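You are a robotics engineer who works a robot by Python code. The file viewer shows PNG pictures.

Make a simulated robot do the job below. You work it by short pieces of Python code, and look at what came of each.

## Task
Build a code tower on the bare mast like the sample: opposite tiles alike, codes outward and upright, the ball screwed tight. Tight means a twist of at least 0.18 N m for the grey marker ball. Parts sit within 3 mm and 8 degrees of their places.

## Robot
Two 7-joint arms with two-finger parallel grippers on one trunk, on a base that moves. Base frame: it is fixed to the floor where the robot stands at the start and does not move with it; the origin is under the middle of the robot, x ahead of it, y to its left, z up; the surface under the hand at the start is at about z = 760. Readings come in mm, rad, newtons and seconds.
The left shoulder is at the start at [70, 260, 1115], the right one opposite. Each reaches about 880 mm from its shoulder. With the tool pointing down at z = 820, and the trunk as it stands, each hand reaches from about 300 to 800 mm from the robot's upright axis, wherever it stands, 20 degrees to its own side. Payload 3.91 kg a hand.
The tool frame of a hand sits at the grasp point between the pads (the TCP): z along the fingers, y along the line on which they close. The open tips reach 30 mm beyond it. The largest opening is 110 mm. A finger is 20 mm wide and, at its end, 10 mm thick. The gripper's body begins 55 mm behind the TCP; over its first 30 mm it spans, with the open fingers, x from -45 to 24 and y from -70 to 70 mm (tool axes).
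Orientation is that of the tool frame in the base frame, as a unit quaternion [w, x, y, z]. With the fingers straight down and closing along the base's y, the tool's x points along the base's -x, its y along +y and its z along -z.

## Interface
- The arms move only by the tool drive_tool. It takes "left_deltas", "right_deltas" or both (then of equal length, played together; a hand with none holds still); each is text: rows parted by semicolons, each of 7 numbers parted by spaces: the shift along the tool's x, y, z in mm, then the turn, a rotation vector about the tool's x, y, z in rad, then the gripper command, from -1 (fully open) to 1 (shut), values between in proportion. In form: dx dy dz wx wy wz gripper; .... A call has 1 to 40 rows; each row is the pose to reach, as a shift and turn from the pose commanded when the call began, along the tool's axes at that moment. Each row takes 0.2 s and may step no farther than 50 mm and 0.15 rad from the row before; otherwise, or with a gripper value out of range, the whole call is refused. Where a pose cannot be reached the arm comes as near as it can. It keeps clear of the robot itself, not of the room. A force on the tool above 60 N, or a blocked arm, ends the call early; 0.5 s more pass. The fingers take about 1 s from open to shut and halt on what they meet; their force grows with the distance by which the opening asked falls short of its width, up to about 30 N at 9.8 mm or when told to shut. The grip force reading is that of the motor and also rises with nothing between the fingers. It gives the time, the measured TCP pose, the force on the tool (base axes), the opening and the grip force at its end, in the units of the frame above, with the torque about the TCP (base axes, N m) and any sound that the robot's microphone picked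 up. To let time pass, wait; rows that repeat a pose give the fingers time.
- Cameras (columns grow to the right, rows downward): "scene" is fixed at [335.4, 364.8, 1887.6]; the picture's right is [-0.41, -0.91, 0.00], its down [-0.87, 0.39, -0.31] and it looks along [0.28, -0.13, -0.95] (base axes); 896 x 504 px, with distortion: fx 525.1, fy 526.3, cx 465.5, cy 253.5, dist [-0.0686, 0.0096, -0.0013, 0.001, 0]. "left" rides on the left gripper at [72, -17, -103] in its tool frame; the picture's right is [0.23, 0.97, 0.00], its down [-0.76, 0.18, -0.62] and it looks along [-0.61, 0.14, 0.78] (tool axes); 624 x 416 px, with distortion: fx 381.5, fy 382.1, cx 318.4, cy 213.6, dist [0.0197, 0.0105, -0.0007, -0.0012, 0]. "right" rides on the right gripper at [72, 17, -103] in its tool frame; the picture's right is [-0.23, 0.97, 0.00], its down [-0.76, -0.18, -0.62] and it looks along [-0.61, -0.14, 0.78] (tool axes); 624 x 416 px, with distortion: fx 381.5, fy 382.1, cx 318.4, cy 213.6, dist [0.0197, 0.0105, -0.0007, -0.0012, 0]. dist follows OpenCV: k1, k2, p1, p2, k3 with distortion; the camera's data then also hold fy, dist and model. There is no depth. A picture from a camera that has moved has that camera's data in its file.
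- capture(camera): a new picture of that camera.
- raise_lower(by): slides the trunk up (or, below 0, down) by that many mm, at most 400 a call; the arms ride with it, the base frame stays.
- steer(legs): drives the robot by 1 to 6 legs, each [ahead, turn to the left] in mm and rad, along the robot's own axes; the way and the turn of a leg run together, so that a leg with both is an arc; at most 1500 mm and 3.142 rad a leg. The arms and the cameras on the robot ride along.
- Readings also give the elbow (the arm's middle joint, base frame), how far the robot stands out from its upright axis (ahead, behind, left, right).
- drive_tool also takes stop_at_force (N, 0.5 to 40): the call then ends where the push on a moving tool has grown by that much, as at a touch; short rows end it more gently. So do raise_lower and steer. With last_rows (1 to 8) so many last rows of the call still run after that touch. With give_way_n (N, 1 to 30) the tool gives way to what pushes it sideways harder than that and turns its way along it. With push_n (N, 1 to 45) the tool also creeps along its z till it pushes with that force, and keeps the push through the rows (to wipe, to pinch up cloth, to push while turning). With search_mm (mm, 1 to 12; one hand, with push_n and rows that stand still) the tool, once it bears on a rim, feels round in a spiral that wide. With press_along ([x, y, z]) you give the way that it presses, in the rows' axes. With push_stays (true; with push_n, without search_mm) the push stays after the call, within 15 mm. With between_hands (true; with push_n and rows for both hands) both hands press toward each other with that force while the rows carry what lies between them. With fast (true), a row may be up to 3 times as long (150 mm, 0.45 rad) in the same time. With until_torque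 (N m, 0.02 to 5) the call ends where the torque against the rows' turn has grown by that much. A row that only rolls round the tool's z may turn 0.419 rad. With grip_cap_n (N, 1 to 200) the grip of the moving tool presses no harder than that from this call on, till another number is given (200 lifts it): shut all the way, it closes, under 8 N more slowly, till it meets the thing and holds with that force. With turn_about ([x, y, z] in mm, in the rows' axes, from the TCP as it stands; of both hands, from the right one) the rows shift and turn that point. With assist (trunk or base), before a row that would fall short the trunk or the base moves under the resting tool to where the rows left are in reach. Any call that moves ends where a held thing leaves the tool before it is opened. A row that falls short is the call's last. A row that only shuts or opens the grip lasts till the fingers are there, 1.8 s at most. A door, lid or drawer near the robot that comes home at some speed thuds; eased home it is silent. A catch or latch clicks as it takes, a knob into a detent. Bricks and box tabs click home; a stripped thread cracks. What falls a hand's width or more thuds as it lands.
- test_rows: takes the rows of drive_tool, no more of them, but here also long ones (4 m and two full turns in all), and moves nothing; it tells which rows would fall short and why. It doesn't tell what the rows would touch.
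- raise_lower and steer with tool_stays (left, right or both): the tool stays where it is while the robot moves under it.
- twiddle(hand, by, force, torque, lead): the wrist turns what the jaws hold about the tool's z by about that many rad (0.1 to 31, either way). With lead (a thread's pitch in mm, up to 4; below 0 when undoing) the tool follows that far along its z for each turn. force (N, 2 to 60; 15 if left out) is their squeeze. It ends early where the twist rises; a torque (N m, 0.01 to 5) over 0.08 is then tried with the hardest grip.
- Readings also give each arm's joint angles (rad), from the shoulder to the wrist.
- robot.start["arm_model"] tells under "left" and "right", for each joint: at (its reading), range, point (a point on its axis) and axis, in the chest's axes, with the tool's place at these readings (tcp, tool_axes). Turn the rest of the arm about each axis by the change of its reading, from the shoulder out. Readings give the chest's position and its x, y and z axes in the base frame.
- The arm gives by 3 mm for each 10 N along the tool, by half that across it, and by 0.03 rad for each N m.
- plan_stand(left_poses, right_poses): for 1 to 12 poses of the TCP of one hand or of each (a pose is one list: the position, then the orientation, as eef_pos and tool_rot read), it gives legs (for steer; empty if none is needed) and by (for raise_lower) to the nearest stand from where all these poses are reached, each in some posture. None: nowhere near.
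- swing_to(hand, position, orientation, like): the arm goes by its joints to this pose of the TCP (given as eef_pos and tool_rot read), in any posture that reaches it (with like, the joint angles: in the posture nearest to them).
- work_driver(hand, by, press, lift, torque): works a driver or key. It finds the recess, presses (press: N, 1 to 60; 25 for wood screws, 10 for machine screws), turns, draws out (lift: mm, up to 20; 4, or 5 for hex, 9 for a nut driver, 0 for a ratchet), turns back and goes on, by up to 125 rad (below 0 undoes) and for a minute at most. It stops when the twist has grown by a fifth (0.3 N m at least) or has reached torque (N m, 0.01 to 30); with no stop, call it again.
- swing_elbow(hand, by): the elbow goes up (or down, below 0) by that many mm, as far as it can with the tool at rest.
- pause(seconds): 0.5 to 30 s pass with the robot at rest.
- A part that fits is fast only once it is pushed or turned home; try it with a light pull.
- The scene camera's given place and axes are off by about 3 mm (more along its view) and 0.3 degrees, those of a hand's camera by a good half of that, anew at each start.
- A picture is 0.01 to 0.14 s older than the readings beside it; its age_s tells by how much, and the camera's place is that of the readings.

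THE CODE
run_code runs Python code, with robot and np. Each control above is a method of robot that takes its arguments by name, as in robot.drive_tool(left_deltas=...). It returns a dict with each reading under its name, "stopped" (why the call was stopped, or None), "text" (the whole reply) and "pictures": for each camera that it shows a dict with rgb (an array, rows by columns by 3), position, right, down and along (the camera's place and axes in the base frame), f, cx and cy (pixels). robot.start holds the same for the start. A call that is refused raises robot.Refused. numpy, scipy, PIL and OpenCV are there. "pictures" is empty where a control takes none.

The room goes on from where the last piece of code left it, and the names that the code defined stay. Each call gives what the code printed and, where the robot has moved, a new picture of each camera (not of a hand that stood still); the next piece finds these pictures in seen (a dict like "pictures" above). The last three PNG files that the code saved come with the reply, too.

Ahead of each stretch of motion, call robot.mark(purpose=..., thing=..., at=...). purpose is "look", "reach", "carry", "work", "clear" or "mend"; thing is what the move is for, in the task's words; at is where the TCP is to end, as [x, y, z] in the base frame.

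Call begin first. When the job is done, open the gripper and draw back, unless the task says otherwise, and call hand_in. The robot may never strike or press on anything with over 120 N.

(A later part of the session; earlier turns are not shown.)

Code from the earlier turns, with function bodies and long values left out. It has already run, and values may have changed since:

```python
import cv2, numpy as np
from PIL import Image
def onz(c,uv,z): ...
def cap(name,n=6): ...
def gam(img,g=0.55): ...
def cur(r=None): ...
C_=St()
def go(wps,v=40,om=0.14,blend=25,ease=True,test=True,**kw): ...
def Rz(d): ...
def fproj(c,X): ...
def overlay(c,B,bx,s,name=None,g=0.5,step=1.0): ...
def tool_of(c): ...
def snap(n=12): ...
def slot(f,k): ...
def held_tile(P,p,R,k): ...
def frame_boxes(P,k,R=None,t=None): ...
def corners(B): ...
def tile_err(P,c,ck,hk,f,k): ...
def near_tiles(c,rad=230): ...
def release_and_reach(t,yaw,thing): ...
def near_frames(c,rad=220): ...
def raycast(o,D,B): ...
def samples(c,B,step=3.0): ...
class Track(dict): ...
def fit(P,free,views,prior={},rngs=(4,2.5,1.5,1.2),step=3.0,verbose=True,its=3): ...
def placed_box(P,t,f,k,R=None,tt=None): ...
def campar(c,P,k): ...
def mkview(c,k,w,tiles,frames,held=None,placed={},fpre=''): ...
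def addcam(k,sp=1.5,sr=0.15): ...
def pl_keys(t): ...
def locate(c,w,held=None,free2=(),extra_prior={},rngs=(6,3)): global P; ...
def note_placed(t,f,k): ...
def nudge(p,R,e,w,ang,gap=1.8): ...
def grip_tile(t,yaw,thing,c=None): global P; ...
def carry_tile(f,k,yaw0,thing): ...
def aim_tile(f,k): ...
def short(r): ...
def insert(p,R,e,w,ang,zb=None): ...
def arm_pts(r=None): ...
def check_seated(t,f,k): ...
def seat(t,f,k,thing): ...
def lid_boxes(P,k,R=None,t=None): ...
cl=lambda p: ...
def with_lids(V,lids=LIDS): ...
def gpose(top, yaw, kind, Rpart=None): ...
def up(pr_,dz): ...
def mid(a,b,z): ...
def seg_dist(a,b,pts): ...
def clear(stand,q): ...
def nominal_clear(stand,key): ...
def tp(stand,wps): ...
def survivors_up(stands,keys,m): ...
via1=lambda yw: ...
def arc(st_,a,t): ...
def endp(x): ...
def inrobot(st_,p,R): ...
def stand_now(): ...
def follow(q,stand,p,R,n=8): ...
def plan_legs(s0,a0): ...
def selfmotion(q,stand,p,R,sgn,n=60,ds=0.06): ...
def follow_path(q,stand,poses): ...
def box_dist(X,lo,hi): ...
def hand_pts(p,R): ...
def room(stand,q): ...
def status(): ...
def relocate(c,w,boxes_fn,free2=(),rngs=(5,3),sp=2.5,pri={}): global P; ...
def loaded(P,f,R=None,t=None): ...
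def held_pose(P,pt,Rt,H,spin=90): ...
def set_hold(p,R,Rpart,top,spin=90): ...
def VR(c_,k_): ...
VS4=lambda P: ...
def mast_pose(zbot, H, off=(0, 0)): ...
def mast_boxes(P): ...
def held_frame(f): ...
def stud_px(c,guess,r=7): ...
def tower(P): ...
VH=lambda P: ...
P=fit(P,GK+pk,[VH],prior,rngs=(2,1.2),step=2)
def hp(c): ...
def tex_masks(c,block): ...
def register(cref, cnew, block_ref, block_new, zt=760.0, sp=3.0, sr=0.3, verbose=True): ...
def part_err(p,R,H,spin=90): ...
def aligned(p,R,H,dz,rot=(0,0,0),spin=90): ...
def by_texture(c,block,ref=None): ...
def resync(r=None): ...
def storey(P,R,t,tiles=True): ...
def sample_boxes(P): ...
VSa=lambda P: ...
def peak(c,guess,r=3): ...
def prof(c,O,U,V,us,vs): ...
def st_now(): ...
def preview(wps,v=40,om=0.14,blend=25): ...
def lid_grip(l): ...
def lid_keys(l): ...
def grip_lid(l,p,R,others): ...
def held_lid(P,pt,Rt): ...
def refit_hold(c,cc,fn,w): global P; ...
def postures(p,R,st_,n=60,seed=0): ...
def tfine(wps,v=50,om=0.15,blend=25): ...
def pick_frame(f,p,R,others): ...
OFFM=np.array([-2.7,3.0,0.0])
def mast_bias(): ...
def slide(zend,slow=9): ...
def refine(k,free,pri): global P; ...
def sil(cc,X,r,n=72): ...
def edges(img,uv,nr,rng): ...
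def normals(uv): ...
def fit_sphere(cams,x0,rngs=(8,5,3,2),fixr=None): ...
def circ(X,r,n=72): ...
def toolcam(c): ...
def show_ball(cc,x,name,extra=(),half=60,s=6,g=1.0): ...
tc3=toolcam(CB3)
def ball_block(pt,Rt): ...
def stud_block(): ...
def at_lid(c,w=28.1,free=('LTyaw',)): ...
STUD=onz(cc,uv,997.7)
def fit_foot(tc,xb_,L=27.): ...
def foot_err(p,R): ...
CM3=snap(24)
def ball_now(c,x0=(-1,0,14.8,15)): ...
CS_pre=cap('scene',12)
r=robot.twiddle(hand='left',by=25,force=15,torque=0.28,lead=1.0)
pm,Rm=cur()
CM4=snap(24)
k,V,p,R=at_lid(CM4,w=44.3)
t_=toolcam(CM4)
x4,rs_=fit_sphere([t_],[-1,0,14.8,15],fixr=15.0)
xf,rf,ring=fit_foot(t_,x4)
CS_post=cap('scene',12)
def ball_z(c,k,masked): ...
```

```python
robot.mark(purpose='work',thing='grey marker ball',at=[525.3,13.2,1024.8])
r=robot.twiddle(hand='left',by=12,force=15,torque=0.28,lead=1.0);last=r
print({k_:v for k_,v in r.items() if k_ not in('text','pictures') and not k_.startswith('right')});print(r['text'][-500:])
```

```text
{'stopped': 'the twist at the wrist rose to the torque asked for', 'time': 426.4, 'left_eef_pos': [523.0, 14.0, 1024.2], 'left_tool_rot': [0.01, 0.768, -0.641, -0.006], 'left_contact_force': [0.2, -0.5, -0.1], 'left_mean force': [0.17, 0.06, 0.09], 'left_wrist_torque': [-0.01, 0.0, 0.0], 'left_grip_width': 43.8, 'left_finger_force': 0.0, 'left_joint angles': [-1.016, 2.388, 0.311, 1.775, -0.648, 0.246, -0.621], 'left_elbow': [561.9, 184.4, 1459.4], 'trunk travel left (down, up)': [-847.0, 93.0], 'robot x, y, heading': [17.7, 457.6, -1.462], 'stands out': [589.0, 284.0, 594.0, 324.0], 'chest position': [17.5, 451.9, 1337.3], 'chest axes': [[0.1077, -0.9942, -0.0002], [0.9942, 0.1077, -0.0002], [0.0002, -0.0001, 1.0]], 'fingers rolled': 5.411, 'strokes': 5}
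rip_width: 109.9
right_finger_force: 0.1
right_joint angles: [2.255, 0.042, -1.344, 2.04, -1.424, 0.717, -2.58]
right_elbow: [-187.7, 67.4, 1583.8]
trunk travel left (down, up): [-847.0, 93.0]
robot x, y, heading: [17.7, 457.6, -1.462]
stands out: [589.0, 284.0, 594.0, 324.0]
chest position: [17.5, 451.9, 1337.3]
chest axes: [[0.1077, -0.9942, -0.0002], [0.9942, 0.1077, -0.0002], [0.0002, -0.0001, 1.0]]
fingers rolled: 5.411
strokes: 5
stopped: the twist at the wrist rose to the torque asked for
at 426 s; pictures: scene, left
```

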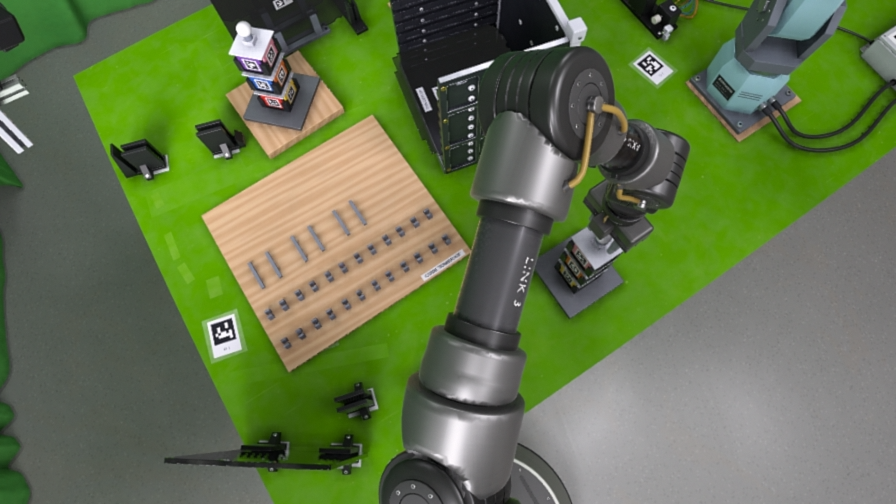

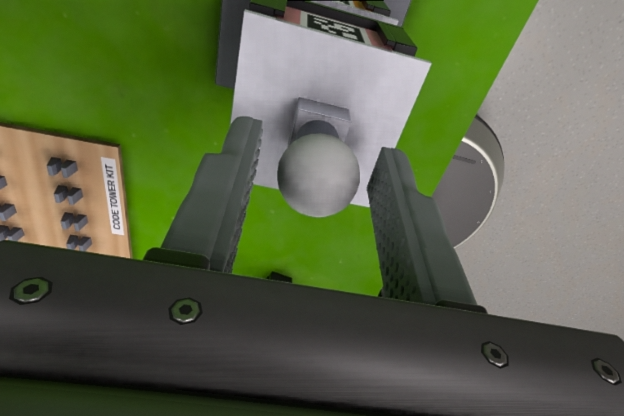

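```python
pm,Rm=cur();C_.p=pm-OFFM;C_.R=Rm;C_.w=44
CM5=snap(24);k,V,p,R=at_lid(CM5,w=43.8);ball_z(CM5,k,False)
C_.p=pm.copy();C_.R=Rm
end=pm+[60,130,110]
robot.mark(purpose='clear',thing='grey marker ball',at=end.tolist())
wps=[(pm+[0,0,75],Rm,60),(end,Rm,90)]
preview(wps,[20,34],0.13,30)
r=go(wps,v=[20,34],om=0.13,blend=30);status()
cs=cap('scene',24);cl=cap('left',16)
Image.fromarray(np.hstack([cv2.resize(np.clip(gam(cs['rgb'],0.75),0,255).astype(np.uint8)[y:y+125,x:x+115],None,fx=7,fy=7,interpolation=cv2.INTER_CUBIC) for x,y in((215,12),(522,200))])).save('b.png')
```

```text
fit n/px [(282, 0.11)]
  c78 tool [ 525.42   13.5  1024.28] vs cmd [-0.28  2.5   0.08] [ 0.34 -0.02  0.13]
  fit n/px [(282, 0.11)]
{'LTyaw': 8.74}
  tool [ 525.42   13.5  1024.27] [ 0.34 -0.02  0.1 ]
  ball on axis [ 525.13   13.42 1011.67] r 14.8 foot gap -0.15
  rows 10 room [ 200.   23.  257. 1004.] sv 0.395 end q [-0.31  2.14 -0.06  2.07 -0.94  0.3  -0.83] min [-0.99  2.14 -0.06  1.78 -0.94  0.26 -0.83] max [-0.31  2.39  0.31  2.07 -0.66  0.34 -0.62] [ 611.  355. 1520.]
   every row is in reach
t 428.7 p [ 583.   145.6 1135.9] F [-0.5, 0.0, 0.0] w 89.9 stop None | cmd [ 583.   144.  1134.2] []
  q [-0.3   2.14 -0.08  2.08 -0.92  0.3  -0.83] elbow [609.7, 353.5, 1521.3] room chassis/mast/panel/zmin [ 200.  164.  257. 1105.]
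at 429 s; pictures: scene, left, b.png
```

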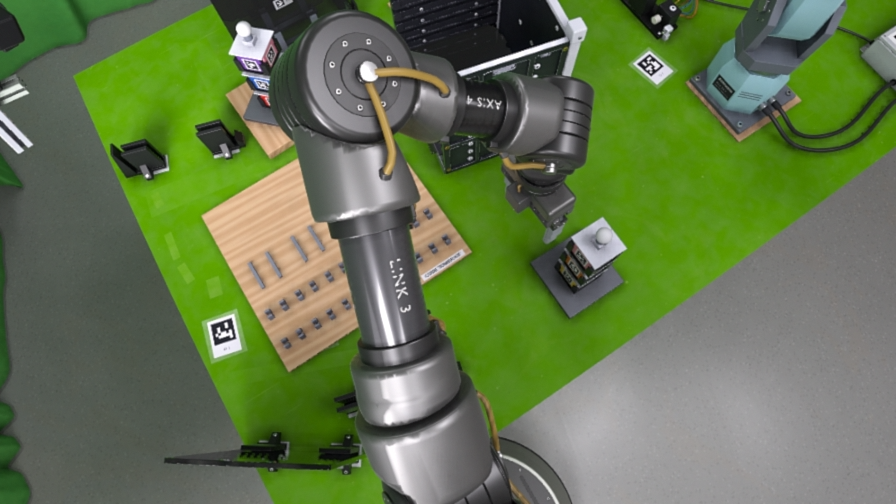

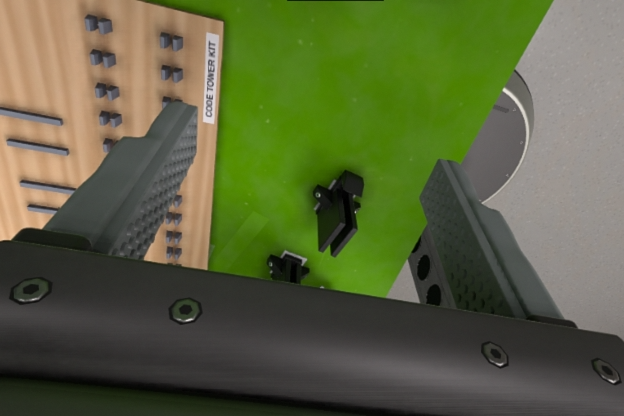

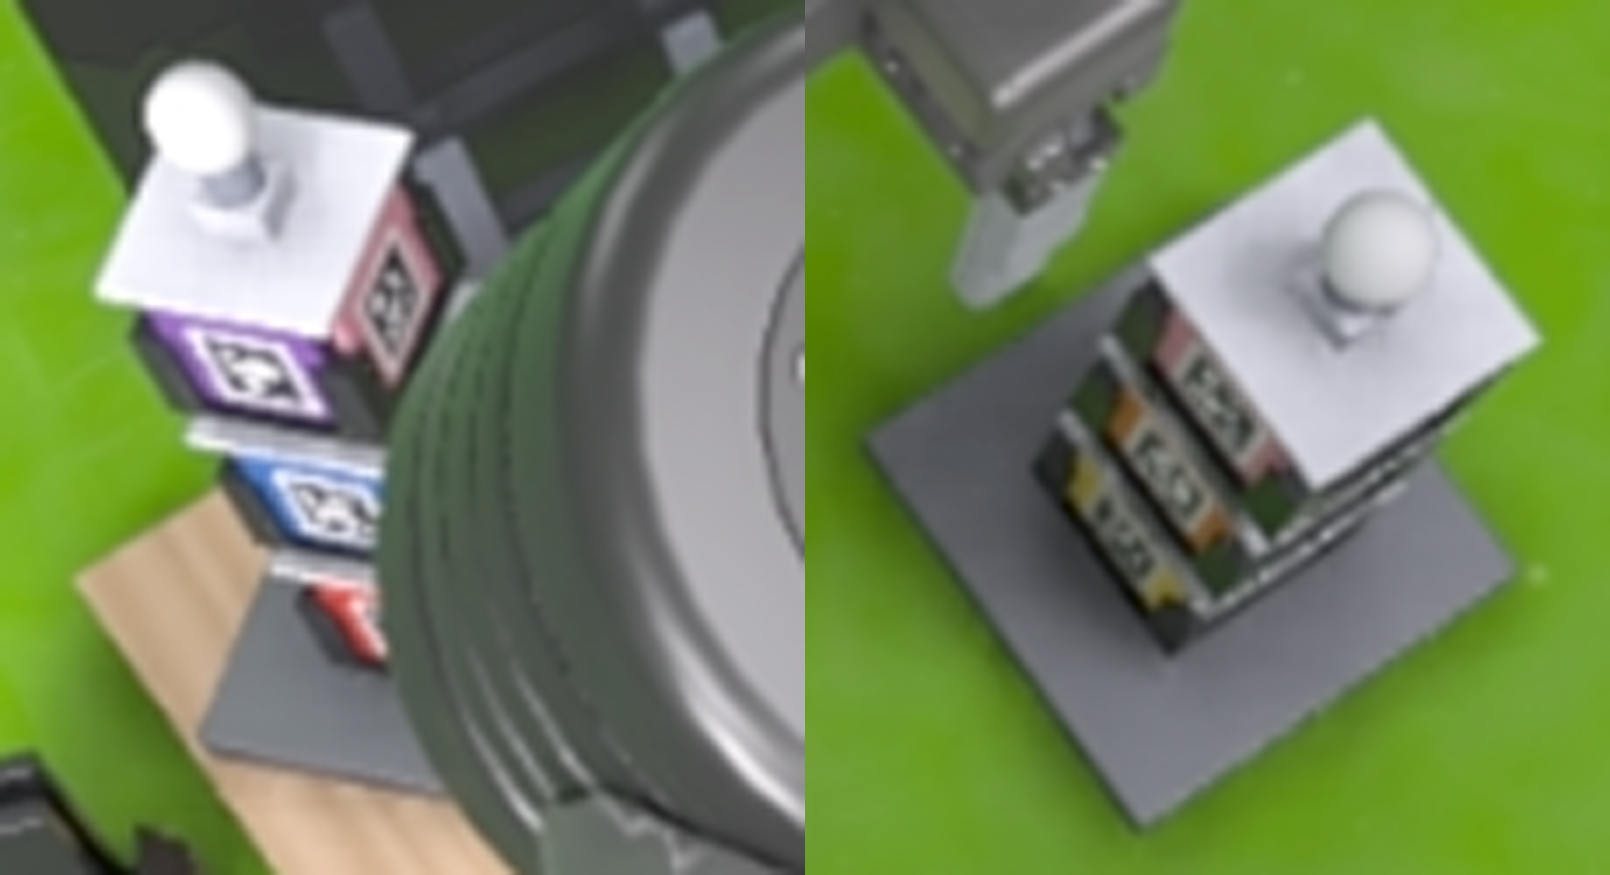

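```python
s0=np.asarray(robot.start['pictures']['scene']['rgb'],float);s1=np.asarray(cs['rgb'],float)
Image.fromarray(np.clip(np.vstack([s0,0.5*s0+0.5*s1]),0,255).astype(np.uint8)).save('a.png')
def unwarp(img,quad,n=200):
    Hm=cv2.getPerspectiveTransform(np.float32([[0,0],[n,0],[n,n],[0,n]]),np.float32(quad))
    return cv2.warpPerspective(np.clip(img,0,255).astype(np.uint8),Hm,(n,n),flags=cv2.INTER_CUBIC|cv2.WARP_INVERSE_MAP)
def face(cc,img,cx,cy,yaw,zb,kk,rad=31.):
    n_=Rz(yaw+90*kk)@[1,0,0];rt=np.cross([0,0,1],n_);o=np.array([cx,cy,zb])+rad*n_
    return unwarp(img,fproj(cc,np.array([o-26*rt+[0,0,54],o+26*rt+[0,0,54],o+26*rt+[0,0,2],o-26*rt+[0,0,2]]))[0])
sc=campar(cs,P,'cs');rows=[]
rows.append(np.hstack([face(sc,gam(cs['rgb'],0.6),525.1,13.1,9.05,z,1) for z in(777.4,846.4,915.6)]))
# sample: place and yaw from its top lid's corners
pre=CS_pre;cor=np.array([[215+100/7,10+308/7],[215+328/7,10+347/7],[215+412/7,10+148/7]])-0.43
best=None
for z in np.arange(960,1060,0.5):
    X=onz(sc,cor,z);L=(np.linalg.norm(X[1]-X[0])+np.linalg.norm(X[2]-X[1]))/2
    if best is None or abs(L-73.9)<best[0]: best=(abs(L-73.9),z,X)
_,zs,X=best;cen=(X[0]+X[2])/2;d=X[2]-X[1];yw=np.degrees(np.arctan2(d[1],d[0]));print(cen,yw)
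for kk in(3,2): rows.append(np.hstack([face(sc,gam(pre['rgb'],0.9),cen[0],cen[1],yw,zs-57.5-69.2*i,kk) for i in(2,1,0)]))
rows.append(np.hstack([face(campar(c_,P,k_),gam(c_['rgb'],0.6),524.85,13.09,8.8,915.6,kk) for c_,k_,kk in((CM3,'c76',0),(CM4,'c77',2),(CM5,'c78',3))]))
Image.fromarray(np.vstack(rows)).save('b.png')
```

```text
[1207.133  471.607  992.   ] -36.52772261034962
at 429 s; pictures: a.png, b.png
```

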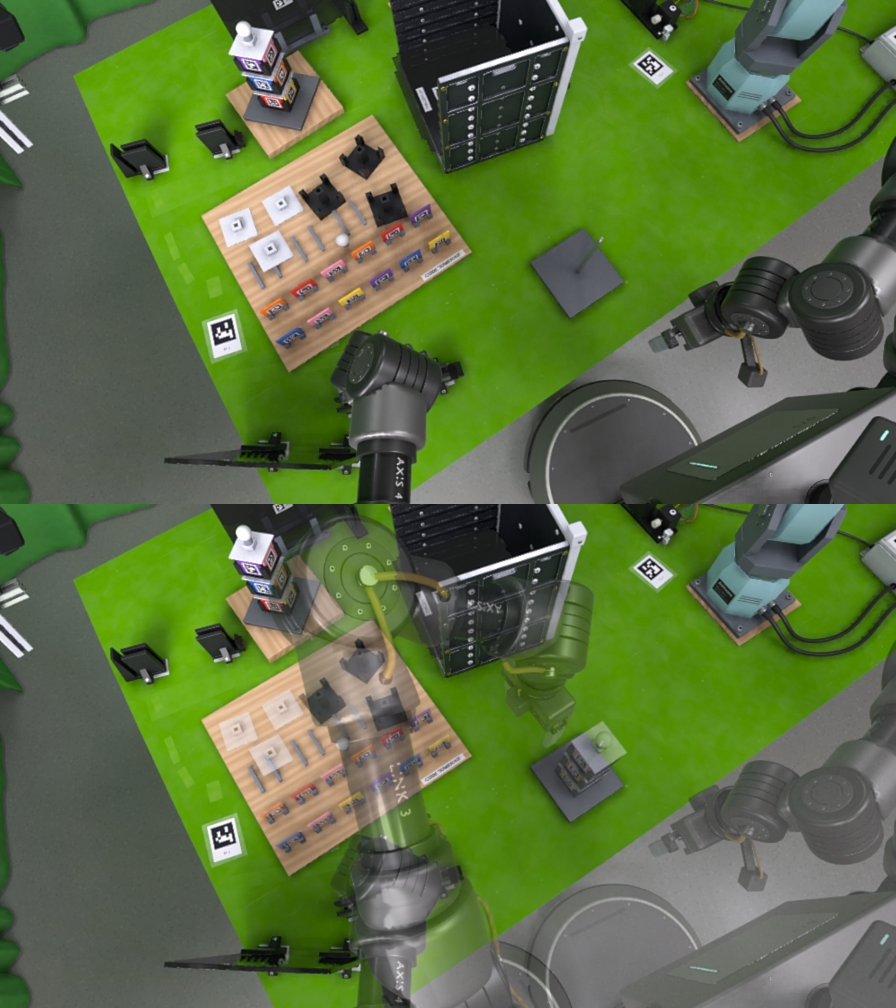

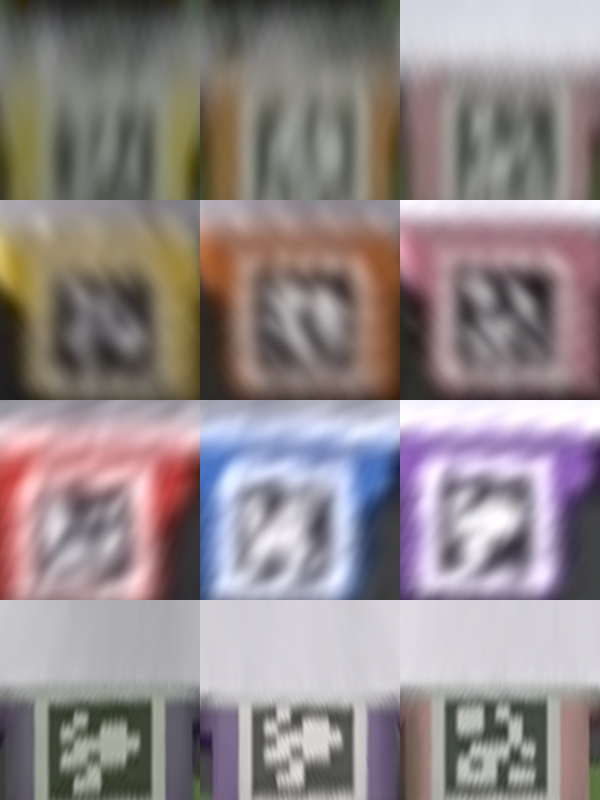

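Request:
hand_in()

```text
Handed in.
```

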